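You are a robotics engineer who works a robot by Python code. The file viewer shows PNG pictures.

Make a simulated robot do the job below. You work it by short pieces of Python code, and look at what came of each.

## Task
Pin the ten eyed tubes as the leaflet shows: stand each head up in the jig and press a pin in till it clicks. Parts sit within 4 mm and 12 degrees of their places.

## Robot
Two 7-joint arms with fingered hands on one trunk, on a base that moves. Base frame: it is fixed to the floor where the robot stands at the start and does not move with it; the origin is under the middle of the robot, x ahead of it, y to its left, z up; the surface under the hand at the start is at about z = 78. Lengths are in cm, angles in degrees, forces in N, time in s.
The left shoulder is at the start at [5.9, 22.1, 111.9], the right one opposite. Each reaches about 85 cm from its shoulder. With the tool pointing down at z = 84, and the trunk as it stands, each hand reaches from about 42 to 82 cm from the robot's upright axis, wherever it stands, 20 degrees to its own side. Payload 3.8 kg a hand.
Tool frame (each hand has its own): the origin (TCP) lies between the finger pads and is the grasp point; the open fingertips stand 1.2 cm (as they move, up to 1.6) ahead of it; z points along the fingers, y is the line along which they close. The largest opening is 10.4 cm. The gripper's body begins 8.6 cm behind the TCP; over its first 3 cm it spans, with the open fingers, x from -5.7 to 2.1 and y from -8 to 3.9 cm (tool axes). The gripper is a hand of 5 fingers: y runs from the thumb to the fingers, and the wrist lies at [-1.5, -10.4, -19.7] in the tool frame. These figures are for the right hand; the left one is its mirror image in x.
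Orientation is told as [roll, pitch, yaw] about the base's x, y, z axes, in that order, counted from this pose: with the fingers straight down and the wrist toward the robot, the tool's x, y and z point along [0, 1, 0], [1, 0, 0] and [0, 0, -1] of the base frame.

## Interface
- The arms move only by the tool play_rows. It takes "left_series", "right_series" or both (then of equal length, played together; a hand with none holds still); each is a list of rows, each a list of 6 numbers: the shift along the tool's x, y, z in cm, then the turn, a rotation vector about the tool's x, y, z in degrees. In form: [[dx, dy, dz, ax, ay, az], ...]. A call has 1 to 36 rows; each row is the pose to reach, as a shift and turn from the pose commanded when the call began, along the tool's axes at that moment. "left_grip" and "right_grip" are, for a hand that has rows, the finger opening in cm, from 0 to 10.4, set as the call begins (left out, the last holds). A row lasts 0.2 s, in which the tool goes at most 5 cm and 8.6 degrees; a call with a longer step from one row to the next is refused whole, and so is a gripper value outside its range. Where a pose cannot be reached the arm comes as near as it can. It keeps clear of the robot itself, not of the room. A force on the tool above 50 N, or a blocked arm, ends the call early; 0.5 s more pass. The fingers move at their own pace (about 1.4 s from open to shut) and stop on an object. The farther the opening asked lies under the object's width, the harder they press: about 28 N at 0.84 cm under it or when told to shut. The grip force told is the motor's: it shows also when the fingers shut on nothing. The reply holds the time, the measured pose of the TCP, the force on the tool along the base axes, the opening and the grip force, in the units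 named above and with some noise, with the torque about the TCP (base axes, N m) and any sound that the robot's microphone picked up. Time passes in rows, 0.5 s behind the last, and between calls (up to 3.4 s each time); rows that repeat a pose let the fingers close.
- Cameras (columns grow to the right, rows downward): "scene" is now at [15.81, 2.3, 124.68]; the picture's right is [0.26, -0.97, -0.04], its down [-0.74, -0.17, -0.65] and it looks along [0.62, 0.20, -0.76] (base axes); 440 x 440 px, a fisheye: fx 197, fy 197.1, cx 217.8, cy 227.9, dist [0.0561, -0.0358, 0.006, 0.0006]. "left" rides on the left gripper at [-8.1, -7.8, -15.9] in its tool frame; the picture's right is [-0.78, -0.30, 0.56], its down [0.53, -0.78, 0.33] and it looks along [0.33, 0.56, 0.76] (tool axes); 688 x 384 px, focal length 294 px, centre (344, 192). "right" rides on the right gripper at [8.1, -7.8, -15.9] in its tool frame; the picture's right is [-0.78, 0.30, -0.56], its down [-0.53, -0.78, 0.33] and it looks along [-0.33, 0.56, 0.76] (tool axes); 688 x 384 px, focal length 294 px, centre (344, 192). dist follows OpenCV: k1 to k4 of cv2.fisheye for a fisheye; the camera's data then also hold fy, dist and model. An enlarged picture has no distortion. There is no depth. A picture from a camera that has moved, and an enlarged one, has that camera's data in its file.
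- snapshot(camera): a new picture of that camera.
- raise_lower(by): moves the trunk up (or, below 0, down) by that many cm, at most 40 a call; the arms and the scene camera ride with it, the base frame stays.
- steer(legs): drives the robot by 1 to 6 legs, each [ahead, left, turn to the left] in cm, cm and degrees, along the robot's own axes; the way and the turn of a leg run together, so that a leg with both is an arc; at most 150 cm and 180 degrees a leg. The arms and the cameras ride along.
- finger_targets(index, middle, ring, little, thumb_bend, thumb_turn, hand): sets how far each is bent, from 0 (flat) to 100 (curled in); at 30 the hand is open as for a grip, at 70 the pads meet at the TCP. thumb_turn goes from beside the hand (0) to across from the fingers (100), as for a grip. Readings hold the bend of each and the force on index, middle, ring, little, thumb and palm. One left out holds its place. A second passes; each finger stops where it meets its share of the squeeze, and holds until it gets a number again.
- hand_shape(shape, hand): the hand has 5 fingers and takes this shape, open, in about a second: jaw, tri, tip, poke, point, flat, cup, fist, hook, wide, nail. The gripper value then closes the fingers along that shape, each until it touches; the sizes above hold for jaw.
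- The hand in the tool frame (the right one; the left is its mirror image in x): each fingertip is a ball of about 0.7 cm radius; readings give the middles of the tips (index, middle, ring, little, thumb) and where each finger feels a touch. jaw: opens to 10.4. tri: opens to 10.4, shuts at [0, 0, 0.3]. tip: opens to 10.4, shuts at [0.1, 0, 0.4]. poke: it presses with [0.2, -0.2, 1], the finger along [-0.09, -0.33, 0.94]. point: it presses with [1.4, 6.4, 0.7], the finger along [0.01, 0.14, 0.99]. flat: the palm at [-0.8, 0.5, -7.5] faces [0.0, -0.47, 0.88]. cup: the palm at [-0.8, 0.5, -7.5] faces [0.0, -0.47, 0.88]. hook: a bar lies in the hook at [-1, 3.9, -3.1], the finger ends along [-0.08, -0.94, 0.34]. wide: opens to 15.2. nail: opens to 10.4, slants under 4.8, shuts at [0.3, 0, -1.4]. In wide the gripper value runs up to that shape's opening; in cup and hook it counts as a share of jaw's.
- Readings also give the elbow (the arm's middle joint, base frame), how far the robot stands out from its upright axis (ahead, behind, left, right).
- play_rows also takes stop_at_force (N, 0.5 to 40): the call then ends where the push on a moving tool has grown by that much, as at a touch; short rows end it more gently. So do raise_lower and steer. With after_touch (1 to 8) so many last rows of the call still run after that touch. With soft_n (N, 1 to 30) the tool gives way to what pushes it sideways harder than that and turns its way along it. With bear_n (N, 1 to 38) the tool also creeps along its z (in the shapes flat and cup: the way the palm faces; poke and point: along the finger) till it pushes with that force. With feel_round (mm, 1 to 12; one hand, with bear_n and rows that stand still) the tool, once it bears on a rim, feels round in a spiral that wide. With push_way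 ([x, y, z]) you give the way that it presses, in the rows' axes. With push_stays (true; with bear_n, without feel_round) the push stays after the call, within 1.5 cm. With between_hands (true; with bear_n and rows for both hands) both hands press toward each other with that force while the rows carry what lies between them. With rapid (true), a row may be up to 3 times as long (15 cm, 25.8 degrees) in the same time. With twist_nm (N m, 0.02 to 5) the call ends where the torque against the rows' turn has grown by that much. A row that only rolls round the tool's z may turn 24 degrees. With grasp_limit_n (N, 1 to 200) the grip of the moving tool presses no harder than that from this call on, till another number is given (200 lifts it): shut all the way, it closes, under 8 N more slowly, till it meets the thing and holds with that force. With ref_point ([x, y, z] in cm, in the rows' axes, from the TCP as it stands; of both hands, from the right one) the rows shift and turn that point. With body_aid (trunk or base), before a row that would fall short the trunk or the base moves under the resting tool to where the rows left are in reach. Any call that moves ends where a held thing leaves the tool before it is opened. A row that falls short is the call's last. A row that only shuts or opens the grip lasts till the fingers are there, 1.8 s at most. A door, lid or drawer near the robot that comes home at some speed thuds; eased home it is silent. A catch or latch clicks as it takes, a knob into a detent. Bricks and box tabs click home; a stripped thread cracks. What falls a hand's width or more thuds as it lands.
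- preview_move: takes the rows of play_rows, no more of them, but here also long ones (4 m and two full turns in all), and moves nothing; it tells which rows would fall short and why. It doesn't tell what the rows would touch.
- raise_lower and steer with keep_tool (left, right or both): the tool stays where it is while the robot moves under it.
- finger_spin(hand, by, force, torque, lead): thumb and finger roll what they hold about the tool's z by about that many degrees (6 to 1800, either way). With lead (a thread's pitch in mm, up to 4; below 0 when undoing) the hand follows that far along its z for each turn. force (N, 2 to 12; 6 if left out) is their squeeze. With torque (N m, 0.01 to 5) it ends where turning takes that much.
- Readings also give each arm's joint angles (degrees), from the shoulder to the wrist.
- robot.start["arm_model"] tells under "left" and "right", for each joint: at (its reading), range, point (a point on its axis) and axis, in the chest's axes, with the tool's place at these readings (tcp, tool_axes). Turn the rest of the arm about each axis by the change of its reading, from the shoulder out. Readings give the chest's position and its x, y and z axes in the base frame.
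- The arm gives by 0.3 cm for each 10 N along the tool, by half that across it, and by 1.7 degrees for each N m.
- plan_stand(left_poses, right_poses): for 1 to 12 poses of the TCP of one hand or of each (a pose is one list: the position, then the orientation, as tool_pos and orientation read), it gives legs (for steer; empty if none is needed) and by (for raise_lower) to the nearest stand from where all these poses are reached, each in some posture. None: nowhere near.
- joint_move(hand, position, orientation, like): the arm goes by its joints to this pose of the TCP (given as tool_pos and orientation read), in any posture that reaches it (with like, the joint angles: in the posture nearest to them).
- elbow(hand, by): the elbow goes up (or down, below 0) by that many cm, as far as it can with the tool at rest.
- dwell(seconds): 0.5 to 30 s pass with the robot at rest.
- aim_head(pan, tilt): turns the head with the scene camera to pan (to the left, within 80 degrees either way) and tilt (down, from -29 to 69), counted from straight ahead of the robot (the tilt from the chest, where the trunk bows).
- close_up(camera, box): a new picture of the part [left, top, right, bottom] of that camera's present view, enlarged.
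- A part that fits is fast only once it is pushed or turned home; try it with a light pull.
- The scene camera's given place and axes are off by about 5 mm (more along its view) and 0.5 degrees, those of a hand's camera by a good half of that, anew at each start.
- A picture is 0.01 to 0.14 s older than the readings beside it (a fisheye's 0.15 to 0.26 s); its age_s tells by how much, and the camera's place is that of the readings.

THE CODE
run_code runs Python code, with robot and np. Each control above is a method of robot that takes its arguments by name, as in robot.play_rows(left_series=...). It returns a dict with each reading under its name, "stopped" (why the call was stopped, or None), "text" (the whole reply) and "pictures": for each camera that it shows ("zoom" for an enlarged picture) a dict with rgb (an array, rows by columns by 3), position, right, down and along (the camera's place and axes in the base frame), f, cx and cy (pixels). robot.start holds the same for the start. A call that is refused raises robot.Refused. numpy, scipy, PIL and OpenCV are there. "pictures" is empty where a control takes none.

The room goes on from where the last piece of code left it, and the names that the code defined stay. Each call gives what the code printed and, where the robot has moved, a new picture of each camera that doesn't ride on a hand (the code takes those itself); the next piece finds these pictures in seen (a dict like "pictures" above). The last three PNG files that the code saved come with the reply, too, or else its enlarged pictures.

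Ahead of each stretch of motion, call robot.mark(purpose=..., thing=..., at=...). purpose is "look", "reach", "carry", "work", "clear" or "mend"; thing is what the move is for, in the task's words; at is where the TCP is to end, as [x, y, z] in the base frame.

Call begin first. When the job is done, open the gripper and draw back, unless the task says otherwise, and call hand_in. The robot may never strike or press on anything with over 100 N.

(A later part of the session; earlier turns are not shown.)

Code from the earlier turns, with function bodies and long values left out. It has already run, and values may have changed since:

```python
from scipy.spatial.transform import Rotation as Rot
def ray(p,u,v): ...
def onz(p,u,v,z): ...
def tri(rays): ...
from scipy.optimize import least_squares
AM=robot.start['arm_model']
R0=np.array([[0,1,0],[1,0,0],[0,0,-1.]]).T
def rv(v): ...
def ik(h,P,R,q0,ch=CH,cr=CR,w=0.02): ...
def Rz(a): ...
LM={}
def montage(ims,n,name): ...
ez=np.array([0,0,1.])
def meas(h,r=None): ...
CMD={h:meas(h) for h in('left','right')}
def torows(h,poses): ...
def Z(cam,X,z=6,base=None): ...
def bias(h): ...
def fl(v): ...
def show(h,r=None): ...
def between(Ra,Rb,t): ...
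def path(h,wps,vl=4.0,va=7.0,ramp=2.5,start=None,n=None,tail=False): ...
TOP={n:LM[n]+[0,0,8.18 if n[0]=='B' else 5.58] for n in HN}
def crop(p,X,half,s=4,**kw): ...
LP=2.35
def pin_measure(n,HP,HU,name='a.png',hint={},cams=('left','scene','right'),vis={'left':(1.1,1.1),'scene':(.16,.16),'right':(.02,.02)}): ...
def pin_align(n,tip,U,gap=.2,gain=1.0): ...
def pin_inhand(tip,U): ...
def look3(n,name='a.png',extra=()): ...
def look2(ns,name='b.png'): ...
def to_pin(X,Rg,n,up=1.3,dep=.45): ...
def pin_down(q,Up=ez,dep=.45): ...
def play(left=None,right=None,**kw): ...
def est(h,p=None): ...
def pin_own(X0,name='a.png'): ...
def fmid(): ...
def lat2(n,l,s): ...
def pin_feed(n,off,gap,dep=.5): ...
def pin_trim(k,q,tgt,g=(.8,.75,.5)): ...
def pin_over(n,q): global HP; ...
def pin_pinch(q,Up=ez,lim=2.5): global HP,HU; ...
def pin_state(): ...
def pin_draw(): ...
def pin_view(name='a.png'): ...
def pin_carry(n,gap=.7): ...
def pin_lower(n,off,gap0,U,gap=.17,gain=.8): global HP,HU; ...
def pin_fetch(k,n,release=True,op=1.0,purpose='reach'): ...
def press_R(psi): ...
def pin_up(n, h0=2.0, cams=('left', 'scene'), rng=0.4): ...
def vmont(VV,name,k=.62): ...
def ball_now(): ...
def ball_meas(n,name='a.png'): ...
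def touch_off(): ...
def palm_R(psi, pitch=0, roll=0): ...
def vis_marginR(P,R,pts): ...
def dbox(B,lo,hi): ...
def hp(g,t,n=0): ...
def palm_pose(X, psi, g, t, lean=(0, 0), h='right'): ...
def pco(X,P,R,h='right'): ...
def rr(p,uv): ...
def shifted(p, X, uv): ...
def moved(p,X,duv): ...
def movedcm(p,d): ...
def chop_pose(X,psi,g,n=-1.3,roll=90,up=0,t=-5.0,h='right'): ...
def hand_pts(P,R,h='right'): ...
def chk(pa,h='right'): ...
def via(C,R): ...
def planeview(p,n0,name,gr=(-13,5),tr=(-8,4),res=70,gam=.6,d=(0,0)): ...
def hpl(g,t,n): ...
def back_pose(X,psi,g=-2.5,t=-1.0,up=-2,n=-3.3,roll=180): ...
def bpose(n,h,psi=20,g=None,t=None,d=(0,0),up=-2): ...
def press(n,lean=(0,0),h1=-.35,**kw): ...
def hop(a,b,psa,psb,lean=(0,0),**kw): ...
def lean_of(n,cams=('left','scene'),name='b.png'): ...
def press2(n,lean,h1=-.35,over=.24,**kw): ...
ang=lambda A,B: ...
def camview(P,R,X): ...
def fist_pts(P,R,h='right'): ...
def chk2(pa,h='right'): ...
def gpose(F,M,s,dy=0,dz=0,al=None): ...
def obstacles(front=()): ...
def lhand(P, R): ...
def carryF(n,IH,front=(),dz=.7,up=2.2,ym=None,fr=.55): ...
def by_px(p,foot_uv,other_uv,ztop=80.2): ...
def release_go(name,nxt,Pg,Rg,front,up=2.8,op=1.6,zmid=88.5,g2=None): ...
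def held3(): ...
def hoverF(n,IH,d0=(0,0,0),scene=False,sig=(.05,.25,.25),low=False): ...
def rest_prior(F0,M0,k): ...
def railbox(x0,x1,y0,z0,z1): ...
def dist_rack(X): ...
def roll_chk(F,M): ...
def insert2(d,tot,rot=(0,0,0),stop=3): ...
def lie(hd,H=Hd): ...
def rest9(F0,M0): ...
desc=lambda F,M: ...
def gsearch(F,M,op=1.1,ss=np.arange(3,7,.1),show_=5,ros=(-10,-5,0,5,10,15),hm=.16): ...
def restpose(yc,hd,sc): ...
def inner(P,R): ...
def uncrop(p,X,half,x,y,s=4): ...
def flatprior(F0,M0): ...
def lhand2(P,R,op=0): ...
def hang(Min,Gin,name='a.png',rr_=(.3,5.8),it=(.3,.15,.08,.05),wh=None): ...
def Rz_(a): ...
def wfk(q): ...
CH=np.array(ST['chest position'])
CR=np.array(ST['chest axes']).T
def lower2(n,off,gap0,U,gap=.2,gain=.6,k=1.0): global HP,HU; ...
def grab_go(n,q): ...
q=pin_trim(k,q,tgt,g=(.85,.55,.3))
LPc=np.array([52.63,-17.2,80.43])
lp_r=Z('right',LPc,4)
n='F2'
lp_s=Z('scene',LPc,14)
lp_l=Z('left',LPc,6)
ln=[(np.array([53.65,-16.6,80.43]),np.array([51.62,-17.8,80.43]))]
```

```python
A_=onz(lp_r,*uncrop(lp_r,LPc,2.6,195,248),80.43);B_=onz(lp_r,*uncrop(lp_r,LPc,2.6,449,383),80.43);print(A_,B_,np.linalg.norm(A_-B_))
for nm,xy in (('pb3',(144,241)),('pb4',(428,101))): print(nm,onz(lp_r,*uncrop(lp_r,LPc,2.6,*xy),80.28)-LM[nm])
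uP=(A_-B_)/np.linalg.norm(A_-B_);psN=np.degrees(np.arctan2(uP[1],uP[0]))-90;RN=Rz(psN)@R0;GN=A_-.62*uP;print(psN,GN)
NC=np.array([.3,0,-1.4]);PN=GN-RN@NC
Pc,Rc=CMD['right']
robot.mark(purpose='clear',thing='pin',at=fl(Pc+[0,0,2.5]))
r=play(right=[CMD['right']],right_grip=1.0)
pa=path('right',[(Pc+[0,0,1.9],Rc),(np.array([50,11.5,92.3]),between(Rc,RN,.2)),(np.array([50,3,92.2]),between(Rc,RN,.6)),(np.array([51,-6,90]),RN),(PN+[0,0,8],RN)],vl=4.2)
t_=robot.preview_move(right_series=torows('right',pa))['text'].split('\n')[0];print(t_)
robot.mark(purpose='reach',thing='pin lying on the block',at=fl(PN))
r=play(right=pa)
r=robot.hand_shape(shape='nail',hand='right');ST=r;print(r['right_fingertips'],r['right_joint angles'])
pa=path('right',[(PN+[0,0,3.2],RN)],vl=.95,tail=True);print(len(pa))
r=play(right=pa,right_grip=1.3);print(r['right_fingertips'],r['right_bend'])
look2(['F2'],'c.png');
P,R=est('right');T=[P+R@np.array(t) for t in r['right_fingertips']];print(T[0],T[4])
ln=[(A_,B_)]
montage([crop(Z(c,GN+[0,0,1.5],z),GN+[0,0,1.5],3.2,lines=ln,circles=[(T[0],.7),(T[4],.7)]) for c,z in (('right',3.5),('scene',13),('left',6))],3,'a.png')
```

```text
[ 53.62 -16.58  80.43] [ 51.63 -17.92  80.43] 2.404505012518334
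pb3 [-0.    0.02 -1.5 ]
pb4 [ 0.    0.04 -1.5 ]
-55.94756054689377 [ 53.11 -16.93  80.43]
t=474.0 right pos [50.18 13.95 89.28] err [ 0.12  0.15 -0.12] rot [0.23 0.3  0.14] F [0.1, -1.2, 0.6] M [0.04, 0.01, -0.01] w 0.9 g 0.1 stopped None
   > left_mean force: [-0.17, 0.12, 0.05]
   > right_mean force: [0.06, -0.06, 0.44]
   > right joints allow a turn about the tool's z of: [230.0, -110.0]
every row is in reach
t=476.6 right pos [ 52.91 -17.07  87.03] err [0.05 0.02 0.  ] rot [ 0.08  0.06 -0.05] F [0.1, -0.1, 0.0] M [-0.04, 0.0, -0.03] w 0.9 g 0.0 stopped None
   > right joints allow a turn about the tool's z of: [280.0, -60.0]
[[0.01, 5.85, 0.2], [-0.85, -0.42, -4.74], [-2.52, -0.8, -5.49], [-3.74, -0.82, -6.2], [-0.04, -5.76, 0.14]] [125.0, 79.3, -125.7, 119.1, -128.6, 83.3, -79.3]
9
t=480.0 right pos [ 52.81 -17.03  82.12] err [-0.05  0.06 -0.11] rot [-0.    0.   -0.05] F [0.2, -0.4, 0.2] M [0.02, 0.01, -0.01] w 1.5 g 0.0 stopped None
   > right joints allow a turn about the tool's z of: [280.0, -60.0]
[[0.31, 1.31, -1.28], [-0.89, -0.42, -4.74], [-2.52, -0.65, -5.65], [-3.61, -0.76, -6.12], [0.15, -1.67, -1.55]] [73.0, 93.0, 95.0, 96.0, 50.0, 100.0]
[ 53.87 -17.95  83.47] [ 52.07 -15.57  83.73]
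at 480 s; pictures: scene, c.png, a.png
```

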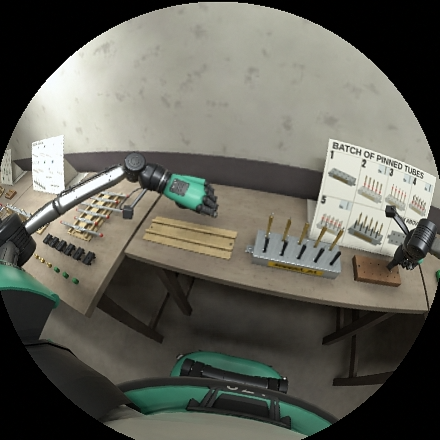

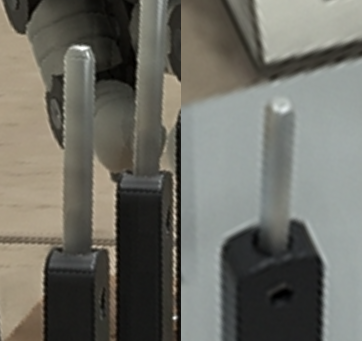

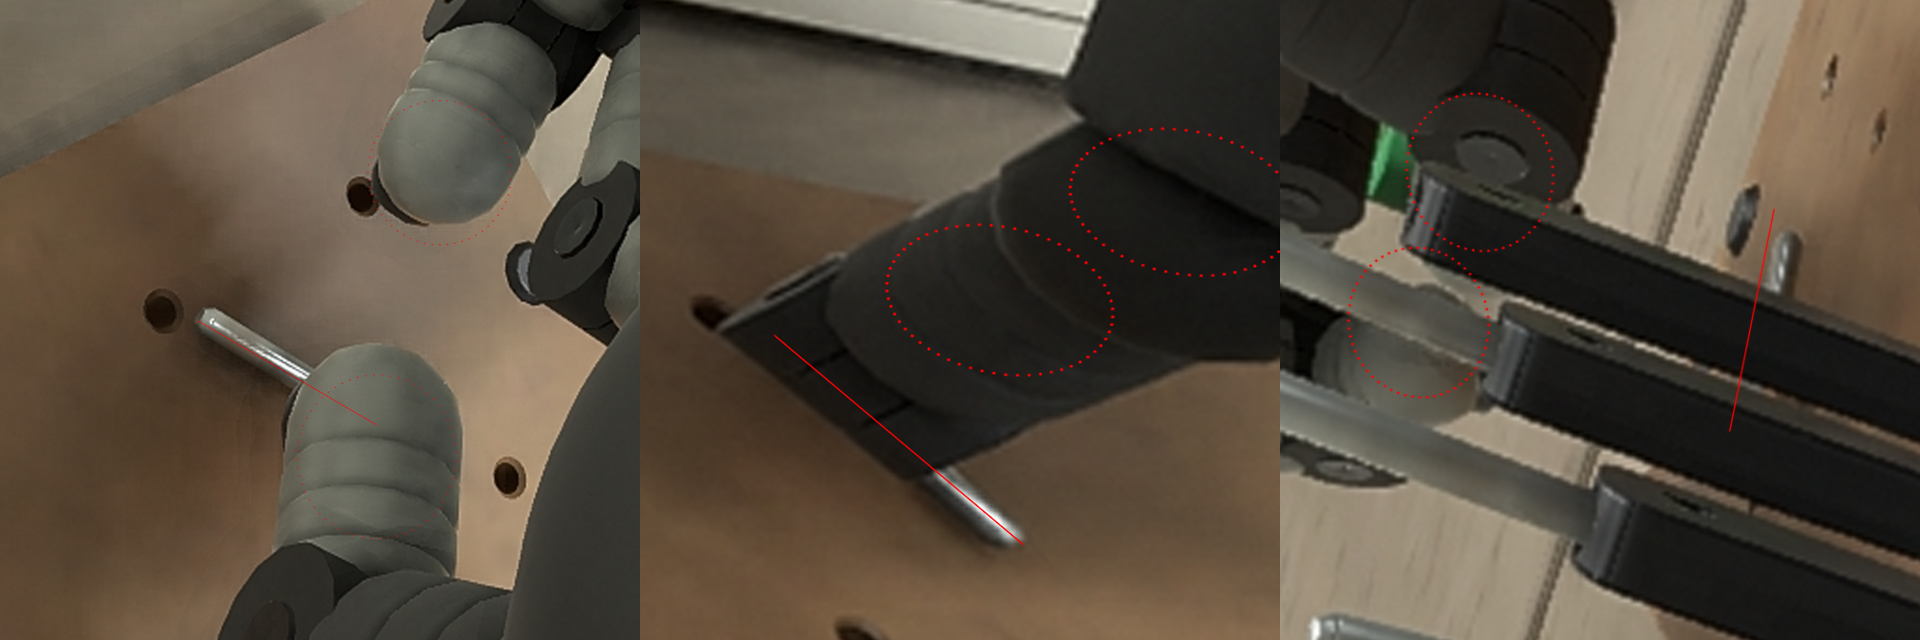

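```python
NC=np.array([.27,-.08,-1.41]);b=bias('right')[0]
Pn=np.r_[(GN-RN@NC-b*.7)[:2],80.28+.72-1.41+.35]
Pc,Rc=CMD['right']
r=play(right=[(np.r_[Pn[:2],Pc[2]+(Pn[2]-Pc[2])*k],RN) for k in (.2,.55,.85,1)],stop_at_force=3);show('right')
if not r['stopped']:
    r=play(right=[CMD['right']]*3,bear_n=3);show('right')
print(r['text'][-420:])
P,R=meas('right');T=[P+R@np.array(t) for t in r['right_fingertips']];print(T[0],T[4],RN.T@((T[0]+T[4])/2-GN))
montage([crop(Z(c,GN,z),GN,2.6,lines=ln) for c,z in (('right',4.5),('scene',14),('left',6))],3,'a.png')
```

```text
t=481.6 right pos [ 52.96 -17.08  80.04] err [0.04 0.1  0.1 ] rot [ 0.08  0.06 -0.05] F [0.0, 0.1, -0.3] M [0.01, -0.01, 0.02] w 1.31 g 0.1 stopped None
   > right joints allow a turn about the tool's z of: [280.0, -70.0]
  tips [[0.36, 1.4, -1.33], [-0.97, -0.44, -4.67], [0.21, -1.48, -1.54]] forces [0.0, 0.0, 0.0, 0.0, 0.0, 0.0] touch None
t=482.5 right pos [ 52.98 -17.31  79.64] err [0. 0. 0.] rot [0. 0. 0.] F [0.3, -0.4, 0.5] M [0.0, 0.0, 0.0] w 1.31 g 0.1 stopped None
   > left_mean force: [0.06, 0.11, 0.03]
   > right_mean force: [-0.36, 0.06, -0.13]
   > right joints allow a turn about the tool's z of: [280.0, -70.0]
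  tips [[0.36, 1.4, -1.33], [-0.97, -0.44, -4.67], [0.21, -1.48, -1.54]] forces [0.5, 0.1, 0.0, 0.0, 0.0, 0.0] touch [[0.71, 0.96, -0.62], None, None, None, None]
09.8, 75.4, -123.4, 114.3, -136.0, 75.5, -71.8]
right_elbow: [20.68, -26.29, 112.22]
right joints allow a turn about the tool's z of: [280.0, -70.0]
trunk travel left (down, up): [-20.2, 25.5]
robot x, y, heading: [4.83, 23.08, 0.0]
stands out: [53.1, 36.2, 55.0, 56.9]
chest position: [7.08, 23.45, 112.74]
chest axes: [[0.9855, 0.0001, -0.1697], [-0.0001, 1.0, 0.0], [0.1697, 0.0, 0.9855]]
head pan, tilt: [15.0, 39.5]
[ 54.06 -18.27  80.97] [ 52.33 -15.97  81.18] [-0.04  0.21 -0.64]
at 483 s; pictures: scene, a.png
```

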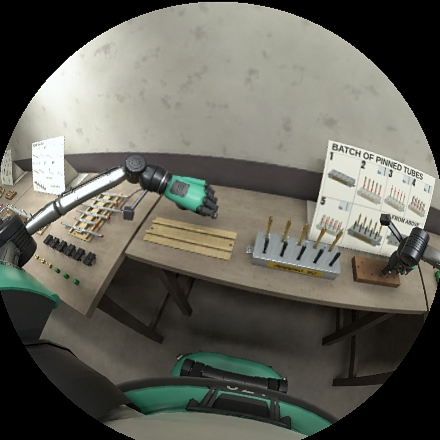

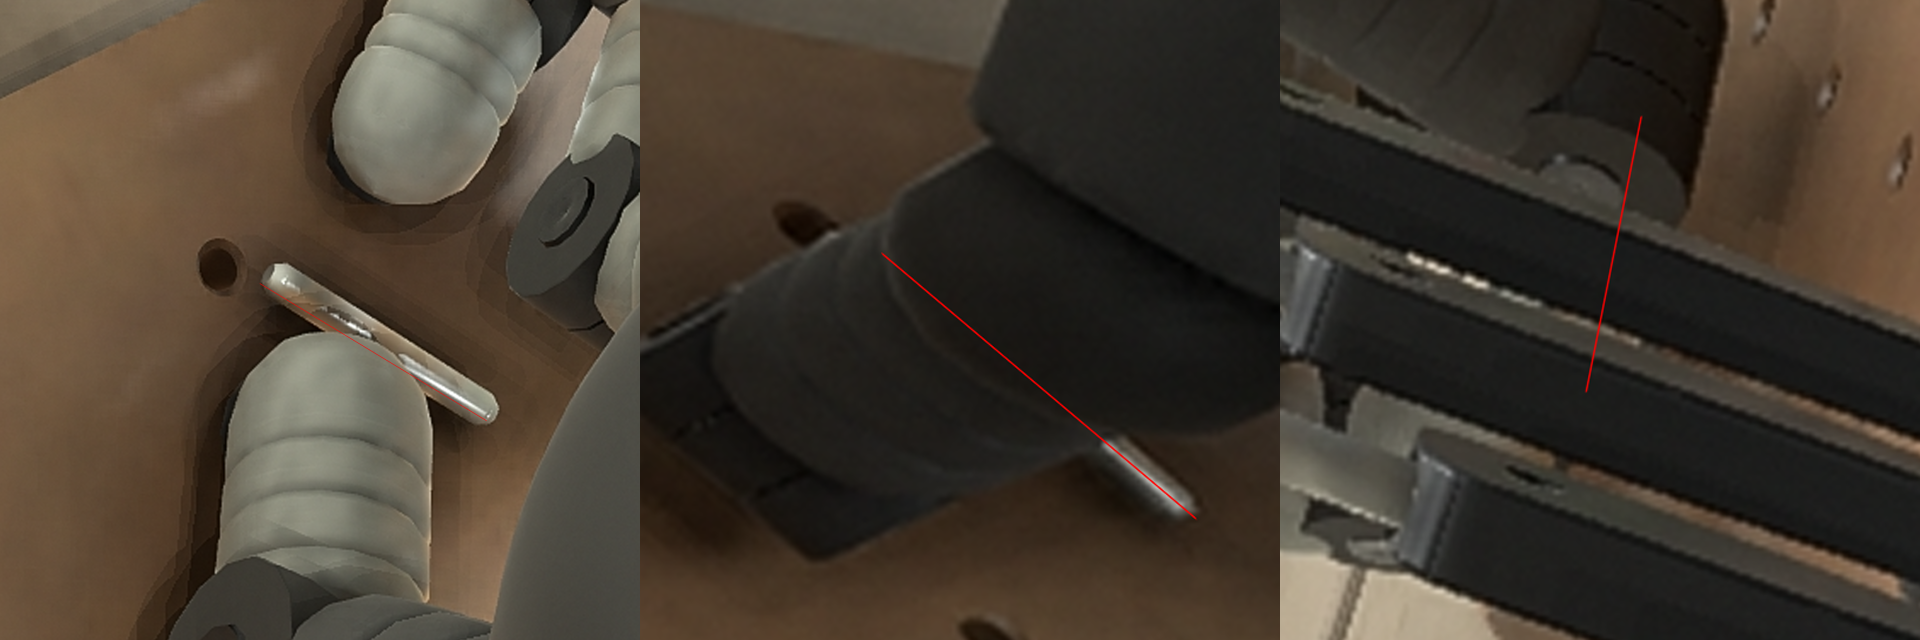

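```python
robot.mark(purpose='reach',thing='pin lying on the block',at=fl(CMD['right'][0]))
r=play(right=[CMD['right']]*5,bear_n=3);show('right')
f=r['right_finger forces']
if f[0]+f[4]>1.5:
    r=play(right=[CMD['right']]*3,right_grip=0,grasp_limit_n=5,bear_n=3);show('right')
print(r['right_fingertips'],r['right_bend'])
montage([crop(Z(c,GN,z),GN,2.6,lines=ln) for c,z in (('right',4.5),('scene',14))],2,'a.png')
```

```text
t=483.7 right pos [ 52.9  -17.06  79.38] err [0. 0. 0.] rot [0. 0. 0.] F [0.3, 0.6, 2.2] M [0.01, -0.04, -0.03] w 1.37 g 0.0 stopped None
   > left_mean force: [0.13, 0.38, -0.05]
   > right_mean force: [0.2, -0.37, 2.42]
   > right joints allow a turn about the tool's z of: [280.0, -70.0]
  tips [[0.27, 1.42, -1.4], [-0.97, -0.44, -4.67], [0.21, -1.48, -1.54]] forces [2.1, 0.0, 0.0, 0.0, 0.4, 0.0] touch [[0.57, 1.51, -0.72], None, None, None, [0.32, -1.5, -0.71]]
t=484.9 right pos [ 52.93 -17.13  79.56] err [0. 0. 0.] rot [0. 0. 0.] F [-0.2, -1.3, 2.6] M [-0.02, -0.03, -0.05] w 0.01 g 4.9 stopped None
   > left_mean force: [-0.15, 0.28, -0.12]
   > right_mean force: [0.17, -0.8, 3.39]
   > right joints allow a turn about the tool's z of: [280.0, -70.0]
  tips [[0.39, 0.58, -1.3], [-0.97, -0.44, -4.67], [0.19, -0.73, -1.42]] forces [4.7, 0.1, 0.1, 0.1, 2.9, 0.1] touch [[0.37, 0.54, -0.74], None, None, None, [-0.04, -0.15, -0.73]]
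[[0.39, 0.58, -1.3], [-0.97, -0.44, -4.67], [-2.45, -0.63, -5.48], [-3.61, -0.76, -6.12], [0.19, -0.73, -1.42]] [76.0, 93.0, 95.0, 96.0, 51.0, 100.0]
at 485 s; pictures: scene, a.png
```

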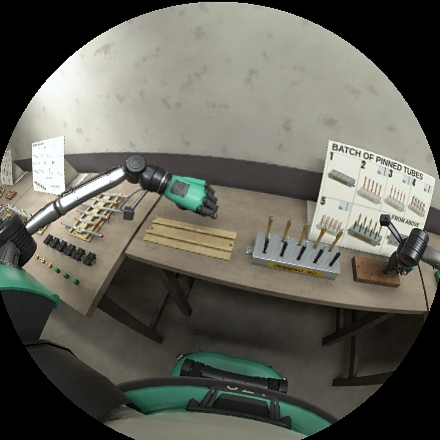

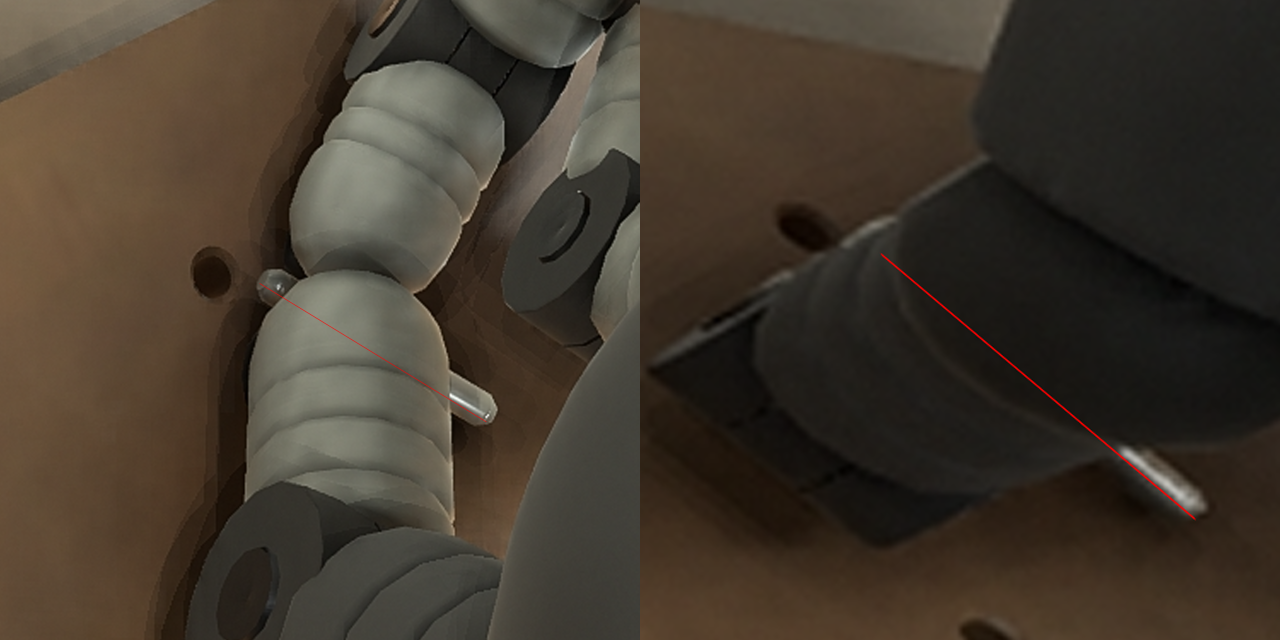

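```python
Pc,Rc=CMD['right'];robot.mark(purpose='carry',thing='pin lying on the block',at=fl(Pc+[0,0,1.8]))
r=play(right=[(Pc+[0,0,z],Rc) for z in (.5,1.2,1.7,1.8)]);show('right')
montage([crop(Z(c,GN+[0,0,1],z),GN+[0,0,1],2.8,lines=ln) for c,z in (('right',4),('scene',14),('left',6))],3,'a.png')
```

```text
t=486.1 right pos [ 52.99 -17.01  81.09] err [ 0.06  0.12 -0.27] rot [-0.03  0.22 -0.  ] F [0.1, -0.2, 0.1] M [-0.03, -0.03, 0.04] w 0.01 g 5.1 stopped None
   > right joints allow a turn about the tool's z of: [280.0, -60.0]
  tips [[0.48, 0.48, -1.36], [-0.92, -0.32, -5.7], [0.3, -0.79, -1.47]] forces [3.7, 0.0, 0.0, 0.0, 4.5, 0.0] touch [[0.15, -0.12, -0.94], None, None, None, [0.06, -0.23, -0.91]]
at 486 s; pictures: scene, a.png
```

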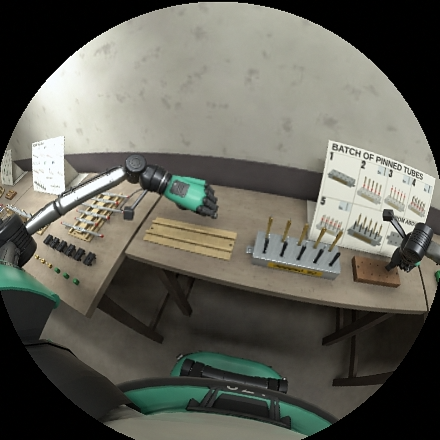

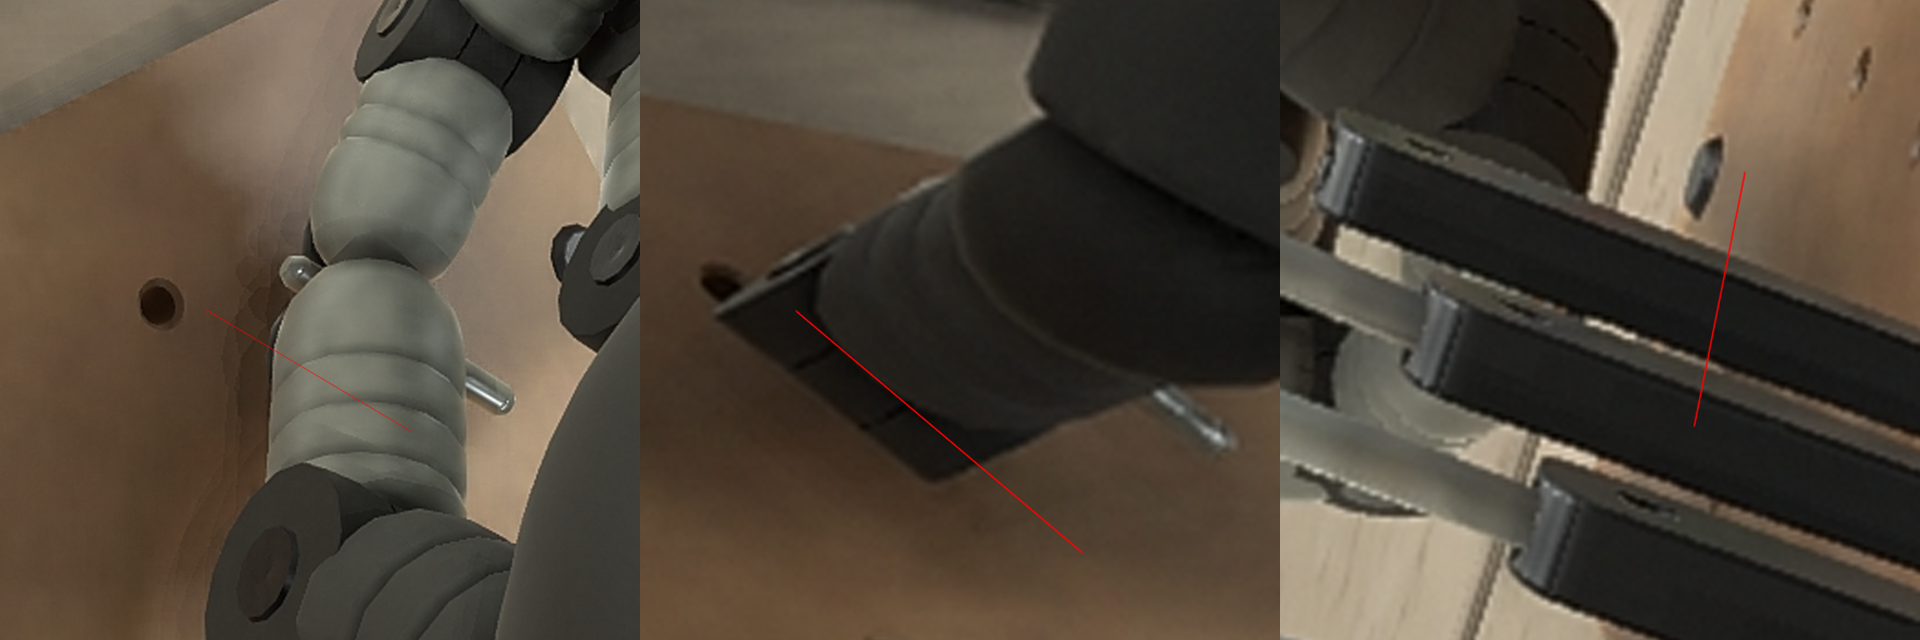

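```python
P,R=est('right');Xc=GN+[0,0,1];pr=Z('right',Xc,4);psn=Z('scene',Xc,14)
def on_tool_z(p,uv,z):
    o,d=ray(p,*uv);o=R.T@(o-P);d=R.T@d;return o+d*(z-o[2])/d[2]
uA=uncrop(pr,Xc,2.8,294,271);uB=uncrop(pr,Xc,2.8,509,406)
for z in (-.7,-.85,-1.0): a_,b_=on_tool_z(pr,uA,z),on_tool_z(pr,uB,z);print(a_,b_,np.linalg.norm(a_-b_))
X,e=tri([ray(pr,*uB),ray(psn,*uncrop(psn,Xc,2.8,1230-640,446))]);print(R.T@(X-P),e)
a_,b_=on_tool_z(pr,uA,-.85),on_tool_z(pr,uB,-.85);HU=(a_-b_)/np.linalg.norm(a_-b_);HP=b_+LP*HU;print(HP,HU)
def shake(hd):
    z=np.array([np.cos(np.radians(hd)),np.sin(np.radians(hd)),0]);Rb=np.stack([ez,np.cross(z,ez),z],1)
    return Rb@Rot.align_vectors([[1,0,0]],[HU])[0].as_matrix()
qn=np.array(ST['right_joint angles'])
for hd in (15,25,34,45):
    Rs=shake(hd);Ps=TOP['F4']+[0,0,LP+.7]-Rs@HP;s=ik('right',Ps,Rs,np.array([10,40,-10,110,-40,40,-90]),CH,CR);print(hd,Ps.round(1),s[0].round(0),round(s[1],2),round(s[2]),s[3].round(0))
    Pc,Rc=CMD['right']
    pa=path('right',[(Pc+[-.5,1,4],between(Rc,Rs,.12)),(np.array([50.5,-6,90.3]),between(Rc,Rs,.7)),(Ps+[-.3,-2,1.6],between(Rc,Rs,.98)),(Ps+[0,0,.6],Rs),(Ps,Rs)],vl=3.5,va=6.5,tail=True)
    print('   ',len(pa),robot.preview_move(right_series=torows('right',pa))['text'].split('\n')[0])
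```

```text
[ 0.81  0.01 -0.7 ] [-1.62 -0.03 -0.7 ] 2.42928220714448
[ 0.88 -0.07 -0.85] [-1.53 -0.1  -0.85] 2.405357804136051
[ 0.95 -0.14 -1.  ] [-1.43 -0.18 -1.  ] 2.381433401127621
[-1.4  -0.2  -1.07] [0.016, 0.016]
[ 0.82 -0.07 -0.85] [1.   0.01 0.  ]
15 [51.   4.7 89.9] [  36.   55.  -79.  130.  -54.  -98. -172.] 0.0 0 [ 20. -21.  96.]
    19 right hand would fall short: row 8, 9, 10, 11, 12, 13, 14, 15, 16, 17, 18, 19 (row 8: joint 5 at its end (1 is at the shoulder); short by 0.5 cm and 3.0 degrees; another posture of the arm reaches the last pose; with body_aid the robot looks for a place from which the rows are in reach)
25 [51.   4.9 89.9] [  40.   63.  -84.  133.  -54.  -87. -165.] 0.0 7 [ 19. -24.  99.]
    18 right hand would fall short: row 8, 9, 10, 11, 12, 13, 14, 15, 16, 17, 18 (row 8: joint 5 at its end (1 is at the shoulder); short by 0.8 cm and 3.0 degrees; another posture of the arm reaches the last pose; with body_aid the robot looks for a place from which the rows are in reach)
34 [50.9  5.  89.9] [  40.   70.  -84.  133.  -57.  -76. -160.] 0.0 11 [ 17. -25. 102.]
    18 right hand would fall short: row 15, 16, 17, 18 (row 15: the arm would meet the robot's body; short by 0.4 cm and 1.0 degrees; another posture of the arm reaches the last pose; with body_aid the robot looks for a place from which the rows are in reach)
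45 [50.8  5.1 89.9] [  34.   77.  -76.  132.  -64.  -60. -151.] 0.0 12 [ 15. -27. 104.]
    19 every row is in reach
at 486 s; pictures: scene, 2531_zoom.png, 2533_zoom.png
```

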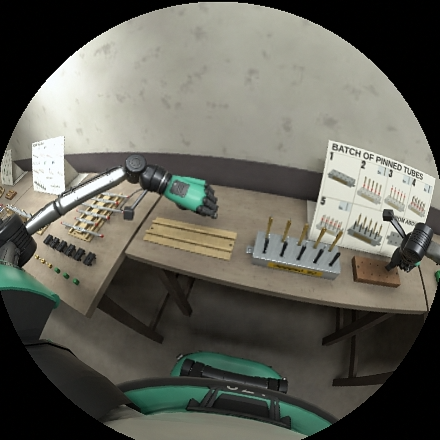

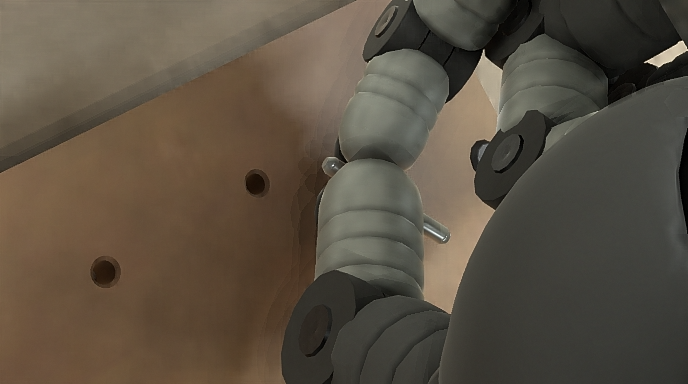

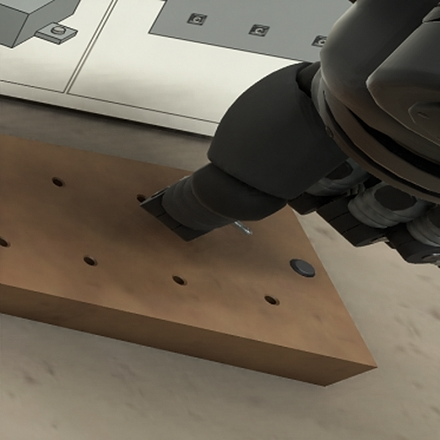

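```python
a_,b_=on_tool_z(pr,uA,-.97),on_tool_z(pr,uB,-.97);HU=(a_-b_)/np.linalg.norm(a_-b_);HP=b_+LP*HU;print(HP,HU)
def shake_path(hd):
    Rs=shake(hd);Ps=TOP['F4']+[0,0,LP+.7]-Rs@HP;Pc,Rc=CMD['right']
    return path('right',[(Pc+[-.5,1,4],between(Rc,Rs,.12)),(np.array([50.5,-6,90.3]),between(Rc,Rs,.7)),(Ps+[-.3,-2,1.6],between(Rc,Rs,.98)),(Ps+[0,0,.6],Rs),(Ps,Rs)],vl=3.5,va=6.5,tail=True),Ps,Rs
for hd in (45,52,60,68,76):
    pa,Ps,Rs=shake_path(hd);q_=qn
    for p,r_ in pa: s=ik('right',p,r_,q_,CH,CR,w=.004);q_=s[0]
    ext=[(Ps+[.5,.5,-1.3],rv([5,0,0])@Rs),(Ps+[-.5,.5,-1.3],rv([-5,0,0])@Rs),(Ps+[-.5,-.5,-1.3],rv([0,5,0])@Rs),(Ps+[0,0,-1.3],rv([0,-5,0])@Rs)]
    print(hd,len(pa),q_.round(0),round(s[1],2),s[3].round(0),robot.preview_move(right_series=torows('right',pa+ext))['text'].split('\n')[0][:150])
```

```text
[ 0.9  -0.13 -0.97] [1.   0.01 0.  ]
45 19 [ 130.  131. -147.  143. -164.    9.  -55.] 11.71 [ -3. -22. 101.] every row is in reach
52 19 [ 129.  126. -147.  140. -164.    4.  -53.] 10.35 [ -2. -23. 103.] every row is in reach
60 19 [  21.   81.  -59.  127.  -81.  -42. -132.] 0.0 [ 14. -27. 106.] every row is in reach
68 19 [  17.   82.  -53.  123.  -96.  -35. -116.] 0.0 [ 13. -27. 107.] every row is in reach
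76 20 [  32.   83.  -65.  118. -113.  -34.  -96.] 0.0 [ 14. -27. 107.] every row is in reach
at 486 s; pictures: scene
```

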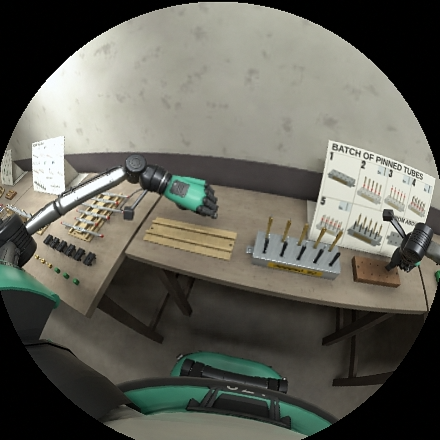

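```python
pa,Ps,Rs=shake_path(62);n='F4'
t_=robot.preview_move(right_series=torows('right',pa))['text'].split('\n')[0];print(t_)
if t_.startswith('every'):
    robot.mark(purpose='carry',thing='pin',at=fl(Ps))
    r=play(right=pa);show('right');print(r['right_joint angles'],r.get('heard'))
    tip,U,Vs=pin_measure(n,HP,HU)
```

```text
every row is in reach
t=492.6 right pos [50.87  5.33 89.85] err [ 0.12 -0.05  0.05] rot [ 0.2   0.59 -0.2 ] F [0.4, -1.3, 0.7] M [0.02, 0.02, -0.01] w 0.01 g 4.8 stopped None
   > right joints allow a turn about the tool's z of: [0.0, 0.0]
  tips [[0.48, 0.48, -1.36], [-0.92, -0.32, -5.7], [0.3, -0.79, -1.47]] forces [3.3, 0.0, 0.0, 0.0, 5.1, 0.0] touch [[0.06, -0.11, -0.85], None, None, None, [0.2, -0.26, -0.92]]
[-20.8, 19.2, 8.9, 126.8, -86.9, 21.2, -161.1] None
  left: tube off -0.122 dw -0.005 pin lateral -0.116 b 0.61 tilt -6.2 score 0.352
  scene: tube off 0.000 dw 0.020 pin lateral 0.077 b 0.75 tilt -5.1 score 0.160
  right: tube off 0.185 dw 0.020 pin lateral 0.078 b 0.77 tilt -1.3 score 0.127
  res [2.9, 0.2, 1.1, -2.1, -0.8, 1.8, -0.4, 2.5, 0.2, -0.4, 0.7, 0.4]
  tip-bore [0.055, -0.096, 0.572] axis [0.086, 0.045, 0.995] top-pred [ 0.17  0.02 -0.11]
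at 493 s; pictures: scene, a.png
```

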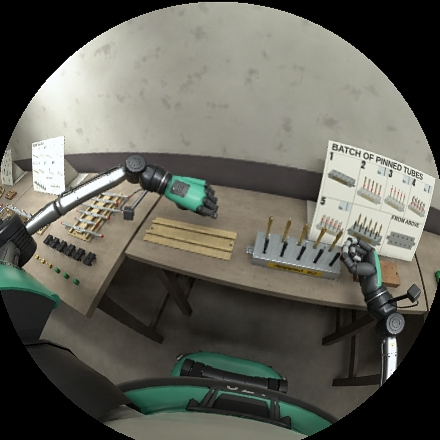

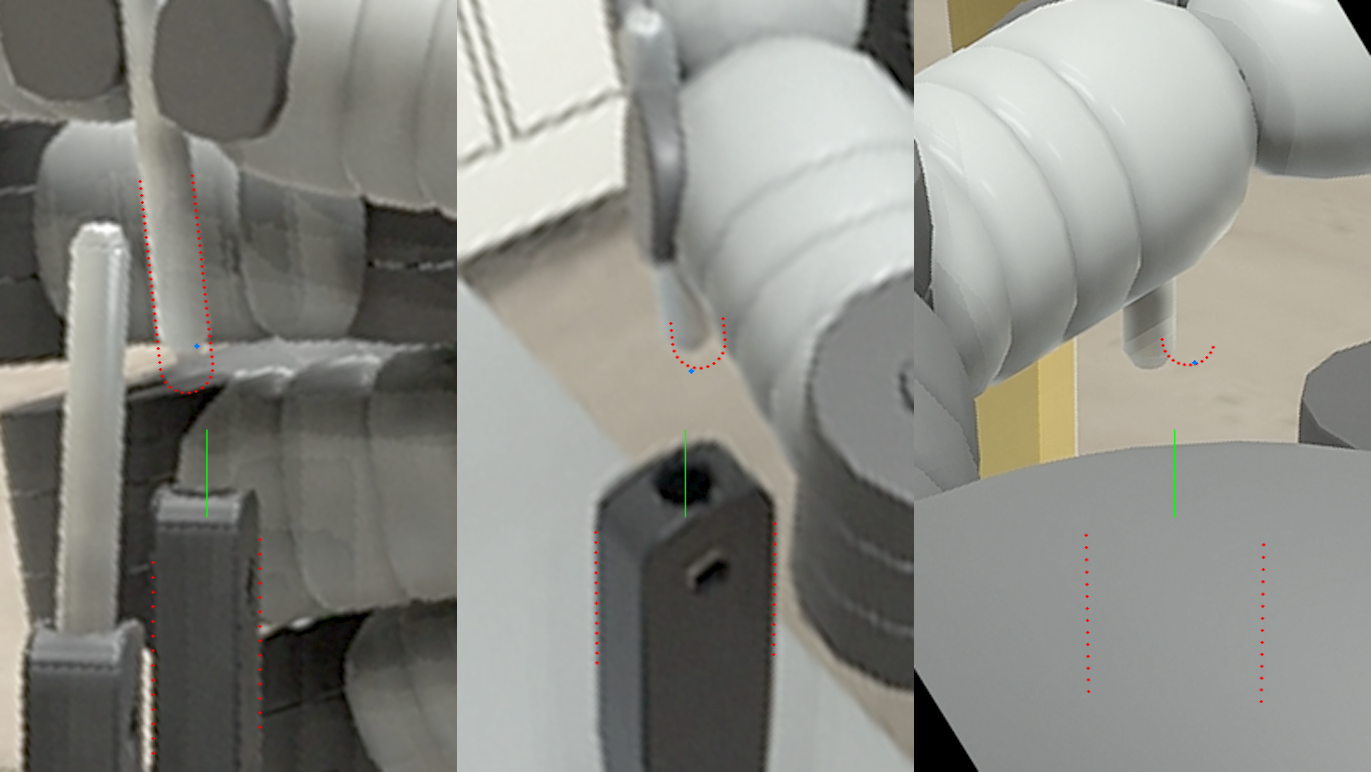

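```python
U=np.array([.102,.06,1]);U/=np.linalg.norm(U);off=np.array([.142,-.098]);tip=TOP[n]+np.r_[off,.8];HP,HU=pin_inhand(tip,U)
Pn,Rn=pin_align(n,tip,U,gap=.27,gain=.85);Pc,Rc=CMD['right'];Pn[:2]+=.15*off
pa=[(Pc+(Pn-Pc)*[.4,.4,.1],between(Rc,Rn,.4)),(Pc+(Pn-Pc)*[.85,.85,.35],between(Rc,Rn,.85)),(Pc+(Pn-Pc)*[1,1,.7],Rn),(Pc+(Pn-Pc)*[1,1,.95],Rn),(Pn,Rn)]
t_=robot.preview_move(right_series=torows('right',pa+[(Pn-[0,0,1],Rn)]))['text'].split('\n')[0];print(t_)
if t_.startswith('every'):
    r=play(right=pa);show('right');Vs=look3(n)
```

```text
right hand would fall short: row 5, 6 (row 5: joint 7 at its end (1 is at the shoulder); short by 0.3 cm and 2.0 degrees; another posture of the arm reaches the last pose; with body_aid the robot looks for a place from which the rows are in reach)
at 493 s; pictures: scene
```

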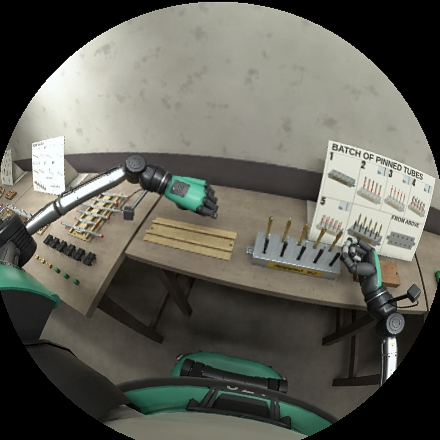

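```python
def corr(gain,yaw,gap=.27):
    Q=Rz(yaw)@Rot.from_rotvec(Rot.align_vectors([ez],[U])[0].as_rotvec()*gain).as_matrix();Pc,Rc=CMD['right']
    t1=TOP[n]+np.r_[.15*off,gap];out=[]
    for kr,kz in ((.3,.05),(.7,.25),(1,.6),(1,.93),(1,1)):
        Qk=between(np.eye(3),Q,kr);out.append((tip+(t1-tip)*[kr,kr,kz]+Qk@(Pc-tip),Qk@Rc))
    return out
for gain,yaw in ((.85,-8),(.85,8),(.85,14),(.6,0),(.6,8),(.4,0)):
    pa=corr(gain,yaw);Pn,Rn=pa[-1]
    print(gain,yaw,robot.preview_move(right_series=torows('right',pa+[(Pn-[0,0,.5],Rn),(Pn-[0,0,1],Rn)]))['text'].split('\n')[0][:140])
```

```text
0.85 -8 right hand would fall short: row 3, 4, 5, 6, 7 (row 3: joint 7 at its end (1 is at the shoulder); short by 0.3 cm and 3.0 degrees; another p
0.85 8 right hand would fall short: row 6, 7 (row 6: joint 7 at its end (1 is at the shoulder); short by 0.7 cm and 1.0 degrees; another posture of
0.85 14 right hand would fall short: row 6, 7 (row 6: joint 7 at its end (1 is at the shoulder); short by 0.8 cm and 0.0 degrees; another posture of
0.6 0 right hand would fall short: row 6, 7 (row 6: joint 7 at its end (1 is at the shoulder); short by 0.4 cm and 1.0 degrees; another posture of
0.6 8 right hand would fall short: row 7 (row 7: joint 7 at its end (1 is at the shoulder); short by 0.7 cm and 0.0 degrees; another posture of th
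0.4 0 every row is in reach
at 493 s; pictures: scene
```

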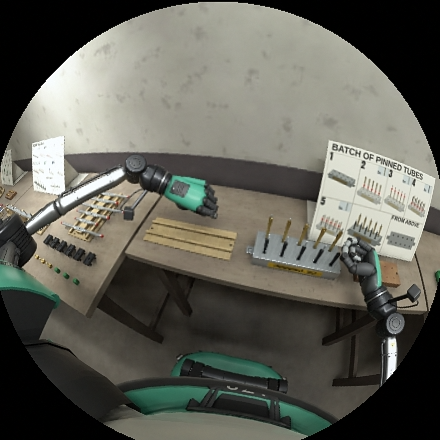

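```python
qn=np.array(ST['right_joint angles']);CH=np.array(ST['chest position']);CR=np.array(ST['chest axes']).T;print(ST['right_elbow'])
def ik_el(P,R,q0,ze):
    rg=np.array(AM['right']['range'])
    def f(q):
        p,r_,J=wfk(q);return np.r_[p-P,np.degrees(Rot.from_matrix(r_@R.T).as_rotvec())*.5,(J[3][2]-ze)*.3,(q-q0)*.001]
    s=least_squares(f,np.clip(q0,rg[:,0]+.5,rg[:,1]-.5),bounds=(rg[:,0],rg[:,1]));return s.x,np.linalg.norm(s.fun[:7])
pa=corr(.85,0);q_=qn;z0=wfk(qn)[2][3][2];print(z0)
for dz in range(0,22,3):
    q_,e=ik_el(*CMD['right'],q_,z0+dz);q2,e2=ik_el(pa[-1][0]-[0,0,1],pa[-1][1],q_,z0+dz);print(dz,q_.round(0),round(e,2),'->',q2.round(0),round(e2,2))
```

```text
[-0.48, -8.52, 86.94]
86.98555361140345
0 [ -21.   19.    9.  127.  -85.   22. -163.] 0.0 -> [ -16.   -4.   17.  123.  -89.   41. -172.] 1.62
3 [ -23.   32.    5.  127.  -69.   10. -172.] 0.1 -> [ -18.    2.   14.  124.  -85.   35. -172.] 2.16
6 [ -23.   36.    4.  128.  -66.    6. -172.] 0.8 -> [ -20.   12.   10.  125.  -80.   27. -172.] 2.82
9 [ -24.   41.    3.  129.  -64.    3. -172.] 1.5 -> [ -21.   19.    8.  125.  -76.   20. -172.] 3.5
12 [ -21.   63.   -9.  127.  -96.  -20. -128.] 0.0 -> [ -12.   66.  -23.  121. -106.  -33. -118.] 0.0
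15 [ -16.   72.  -17.  127.  -90.  -29. -129.] 0.0 -> [   3.   74.  -42.  121.  -98.  -41. -121.] 0.0
18 [   0.   80.  -36.  127.  -85.  -37. -129.] 0.0 -> [  41.   79.  -83.  121.  -91.  -50. -122.] 0.01
21 [  62.   84. -101.  127.  -81.  -45. -127.] 0.01 -> [  86.   75. -132.  121.  -85.  -60. -122.] 0.0
at 493 s; pictures: none, as the robot has not moved
```

```python
def corr2(gx,gy,yaw,gap=.27):
    Q=Rz(yaw)@rv([np.degrees(U[1])*gy,-np.degrees(U[0])*gx,0]);Pc,Rc=CMD['right']
    t1=TOP[n]+np.r_[.15*off,gap];out=[]
    for kr,kz in ((.4,.1),(.85,.4),(1,.75),(1,.96),(1,1)):
        Qk=between(np.eye(3),Q,kr);out.append((tip+(t1-tip)*[kr,kr,kz]+Qk@(Pc-tip),Qk@Rc))
    return out,Q@U
for g in ((.3,1,0),(.3,.5,0),(.3,0,0),(.3,1,5),(.3,0,5),(.15,.6,0)):
    pa,U2=corr2(*g);Pn,Rn=pa[-1];q2,e2=ik_el(Pn-[0,0,.8],Rn,qn,z0)
    print(g,U2.round(3),q2.round(0),round(e2,2),robot.preview_move(right_series=torows('right',pa+[(Pn-[0,0,.8],Rn),(Pn-[0,0,1.5],Rn)]))['text'].split('\n')[0][:100])
```

```text
(0.3, 1, 0) [0.07 0.   1.  ] [ -20.    9.   11.  124.  -81.   29. -172.] 0.53 right hand would fall short: row 7 (row 7: joint 7 at its end (1 is at the shoulder); short by 0.4 c
(0.3, 0.5, 0) [0.07 0.03 1.  ] [ -20.   11.   11.  124.  -81.   27. -172.] 0.44 every row is in reach
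(0.3, 0, 0) [0.07 0.06 1.  ] [ -21.   14.   10.  125.  -81.   25. -172.] 0.33 every row is in reach
(0.3, 1, 5) [0.07 0.01 1.  ] [ -17.   11.   13.  121.  -78.   35. -172.] 0.58 every row is in reach
(0.3, 0, 5) [0.07 0.07 1.  ] [ -18.   14.   12.  122.  -79.   32. -172.] 0.47 every row is in reach
(0.15, 0.6, 0) [0.09 0.02 1.  ] [ -21.   15.    9.  124.  -78.   24. -172.] 0.22 every row is in reach
at 493 s; pictures: scene
```

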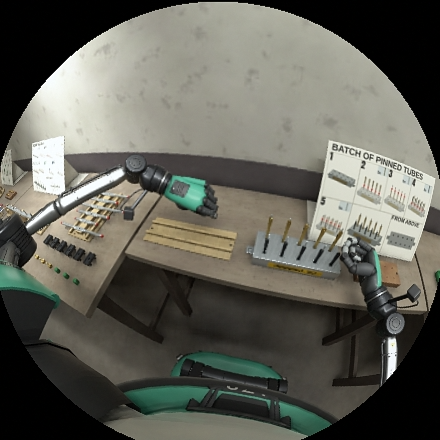

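```python
pa,U2=corr2(.25,.7,3);Pn,Rn=pa[-1]
t_=robot.preview_move(right_series=torows('right',pa+[(Pn-[0,0,.8],Rn),(Pn-[0,0,1.4],Rn)]))['text'].split('\n')[0];print(t_)
if t_.startswith('every'):
    r=play(right=pa);show('right');print(r['right_joint angles']);Vs=look3(n)
```

```text
every row is in reach
t=493.9 right pos [50.65  5.55 89.29] err [ 0.1   0.12 -0.03] rot [ 0.04  0.07 -0.26] F [0.0, -0.8, -0.6] M [0.01, 0.02, 0.01] w 0.01 g 4.8 stopped None
   > right joints allow a turn about the tool's z of: [0.0, 0.0]
  tips [[0.48, 0.48, -1.36], [-0.92, -0.32, -5.7], [0.3, -0.79, -1.47]] forces [3.4, 0.0, 0.1, 0.0, 5.2, 0.0] touch [[0.12, -0.16, -0.9], None, None, None, [0.26, -0.31, -0.86]]
[-18.8, 14.8, 10.5, 122.8, -76.6, 28.4, -172.2]
[np.float64(-0.13), np.float64(-0.0), np.float64(-0.11)]
at 494 s; pictures: scene, a.png
```

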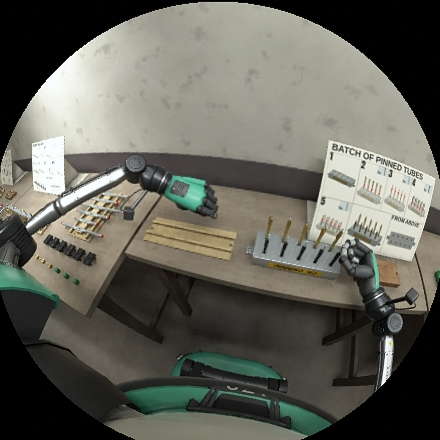

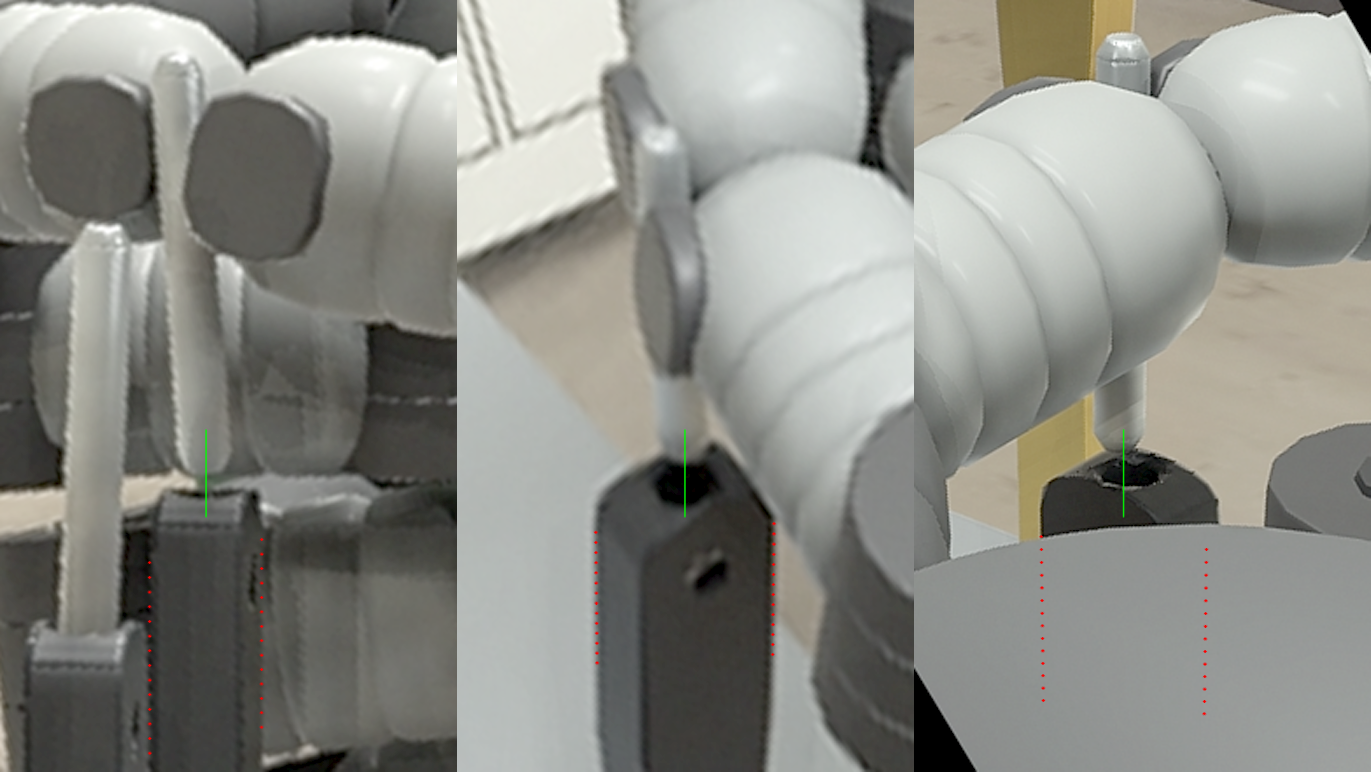

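```python
Vs=pin_feed(n,(0.0,.035),.12,dep=.45);print(ST['right_joint angles'])
```

```text
t=495.4 right pos [50.65  5.43 88.78] err [0.1  0.04 0.03] rot [-0.   -0.02 -0.16] F [-0.3, 0.3, 2.6] M [-0.02, -0.02, 0.01] w 0.01 g 5.5 stopped None
   > right joints allow a turn about the tool's z of: [0.0, 0.0]
  tips [[0.48, 0.48, -1.36], [-0.92, -0.32, -5.7], [0.3, -0.79, -1.47]] forces [3.4, 0.0, 0.1, 0.0, 5.2, 0.1] touch [[0.2, -0.07, -0.85], None, None, None, [0.25, -0.26, -0.88]]
  depth 0.41
[np.float64(-0.06), np.float64(0.01), np.float64(-0.07)]
[-18.4, 12.3, 11.3, 122.0, -77.5, 30.7, -173.1]
at 495 s; pictures: scene, a.png
```

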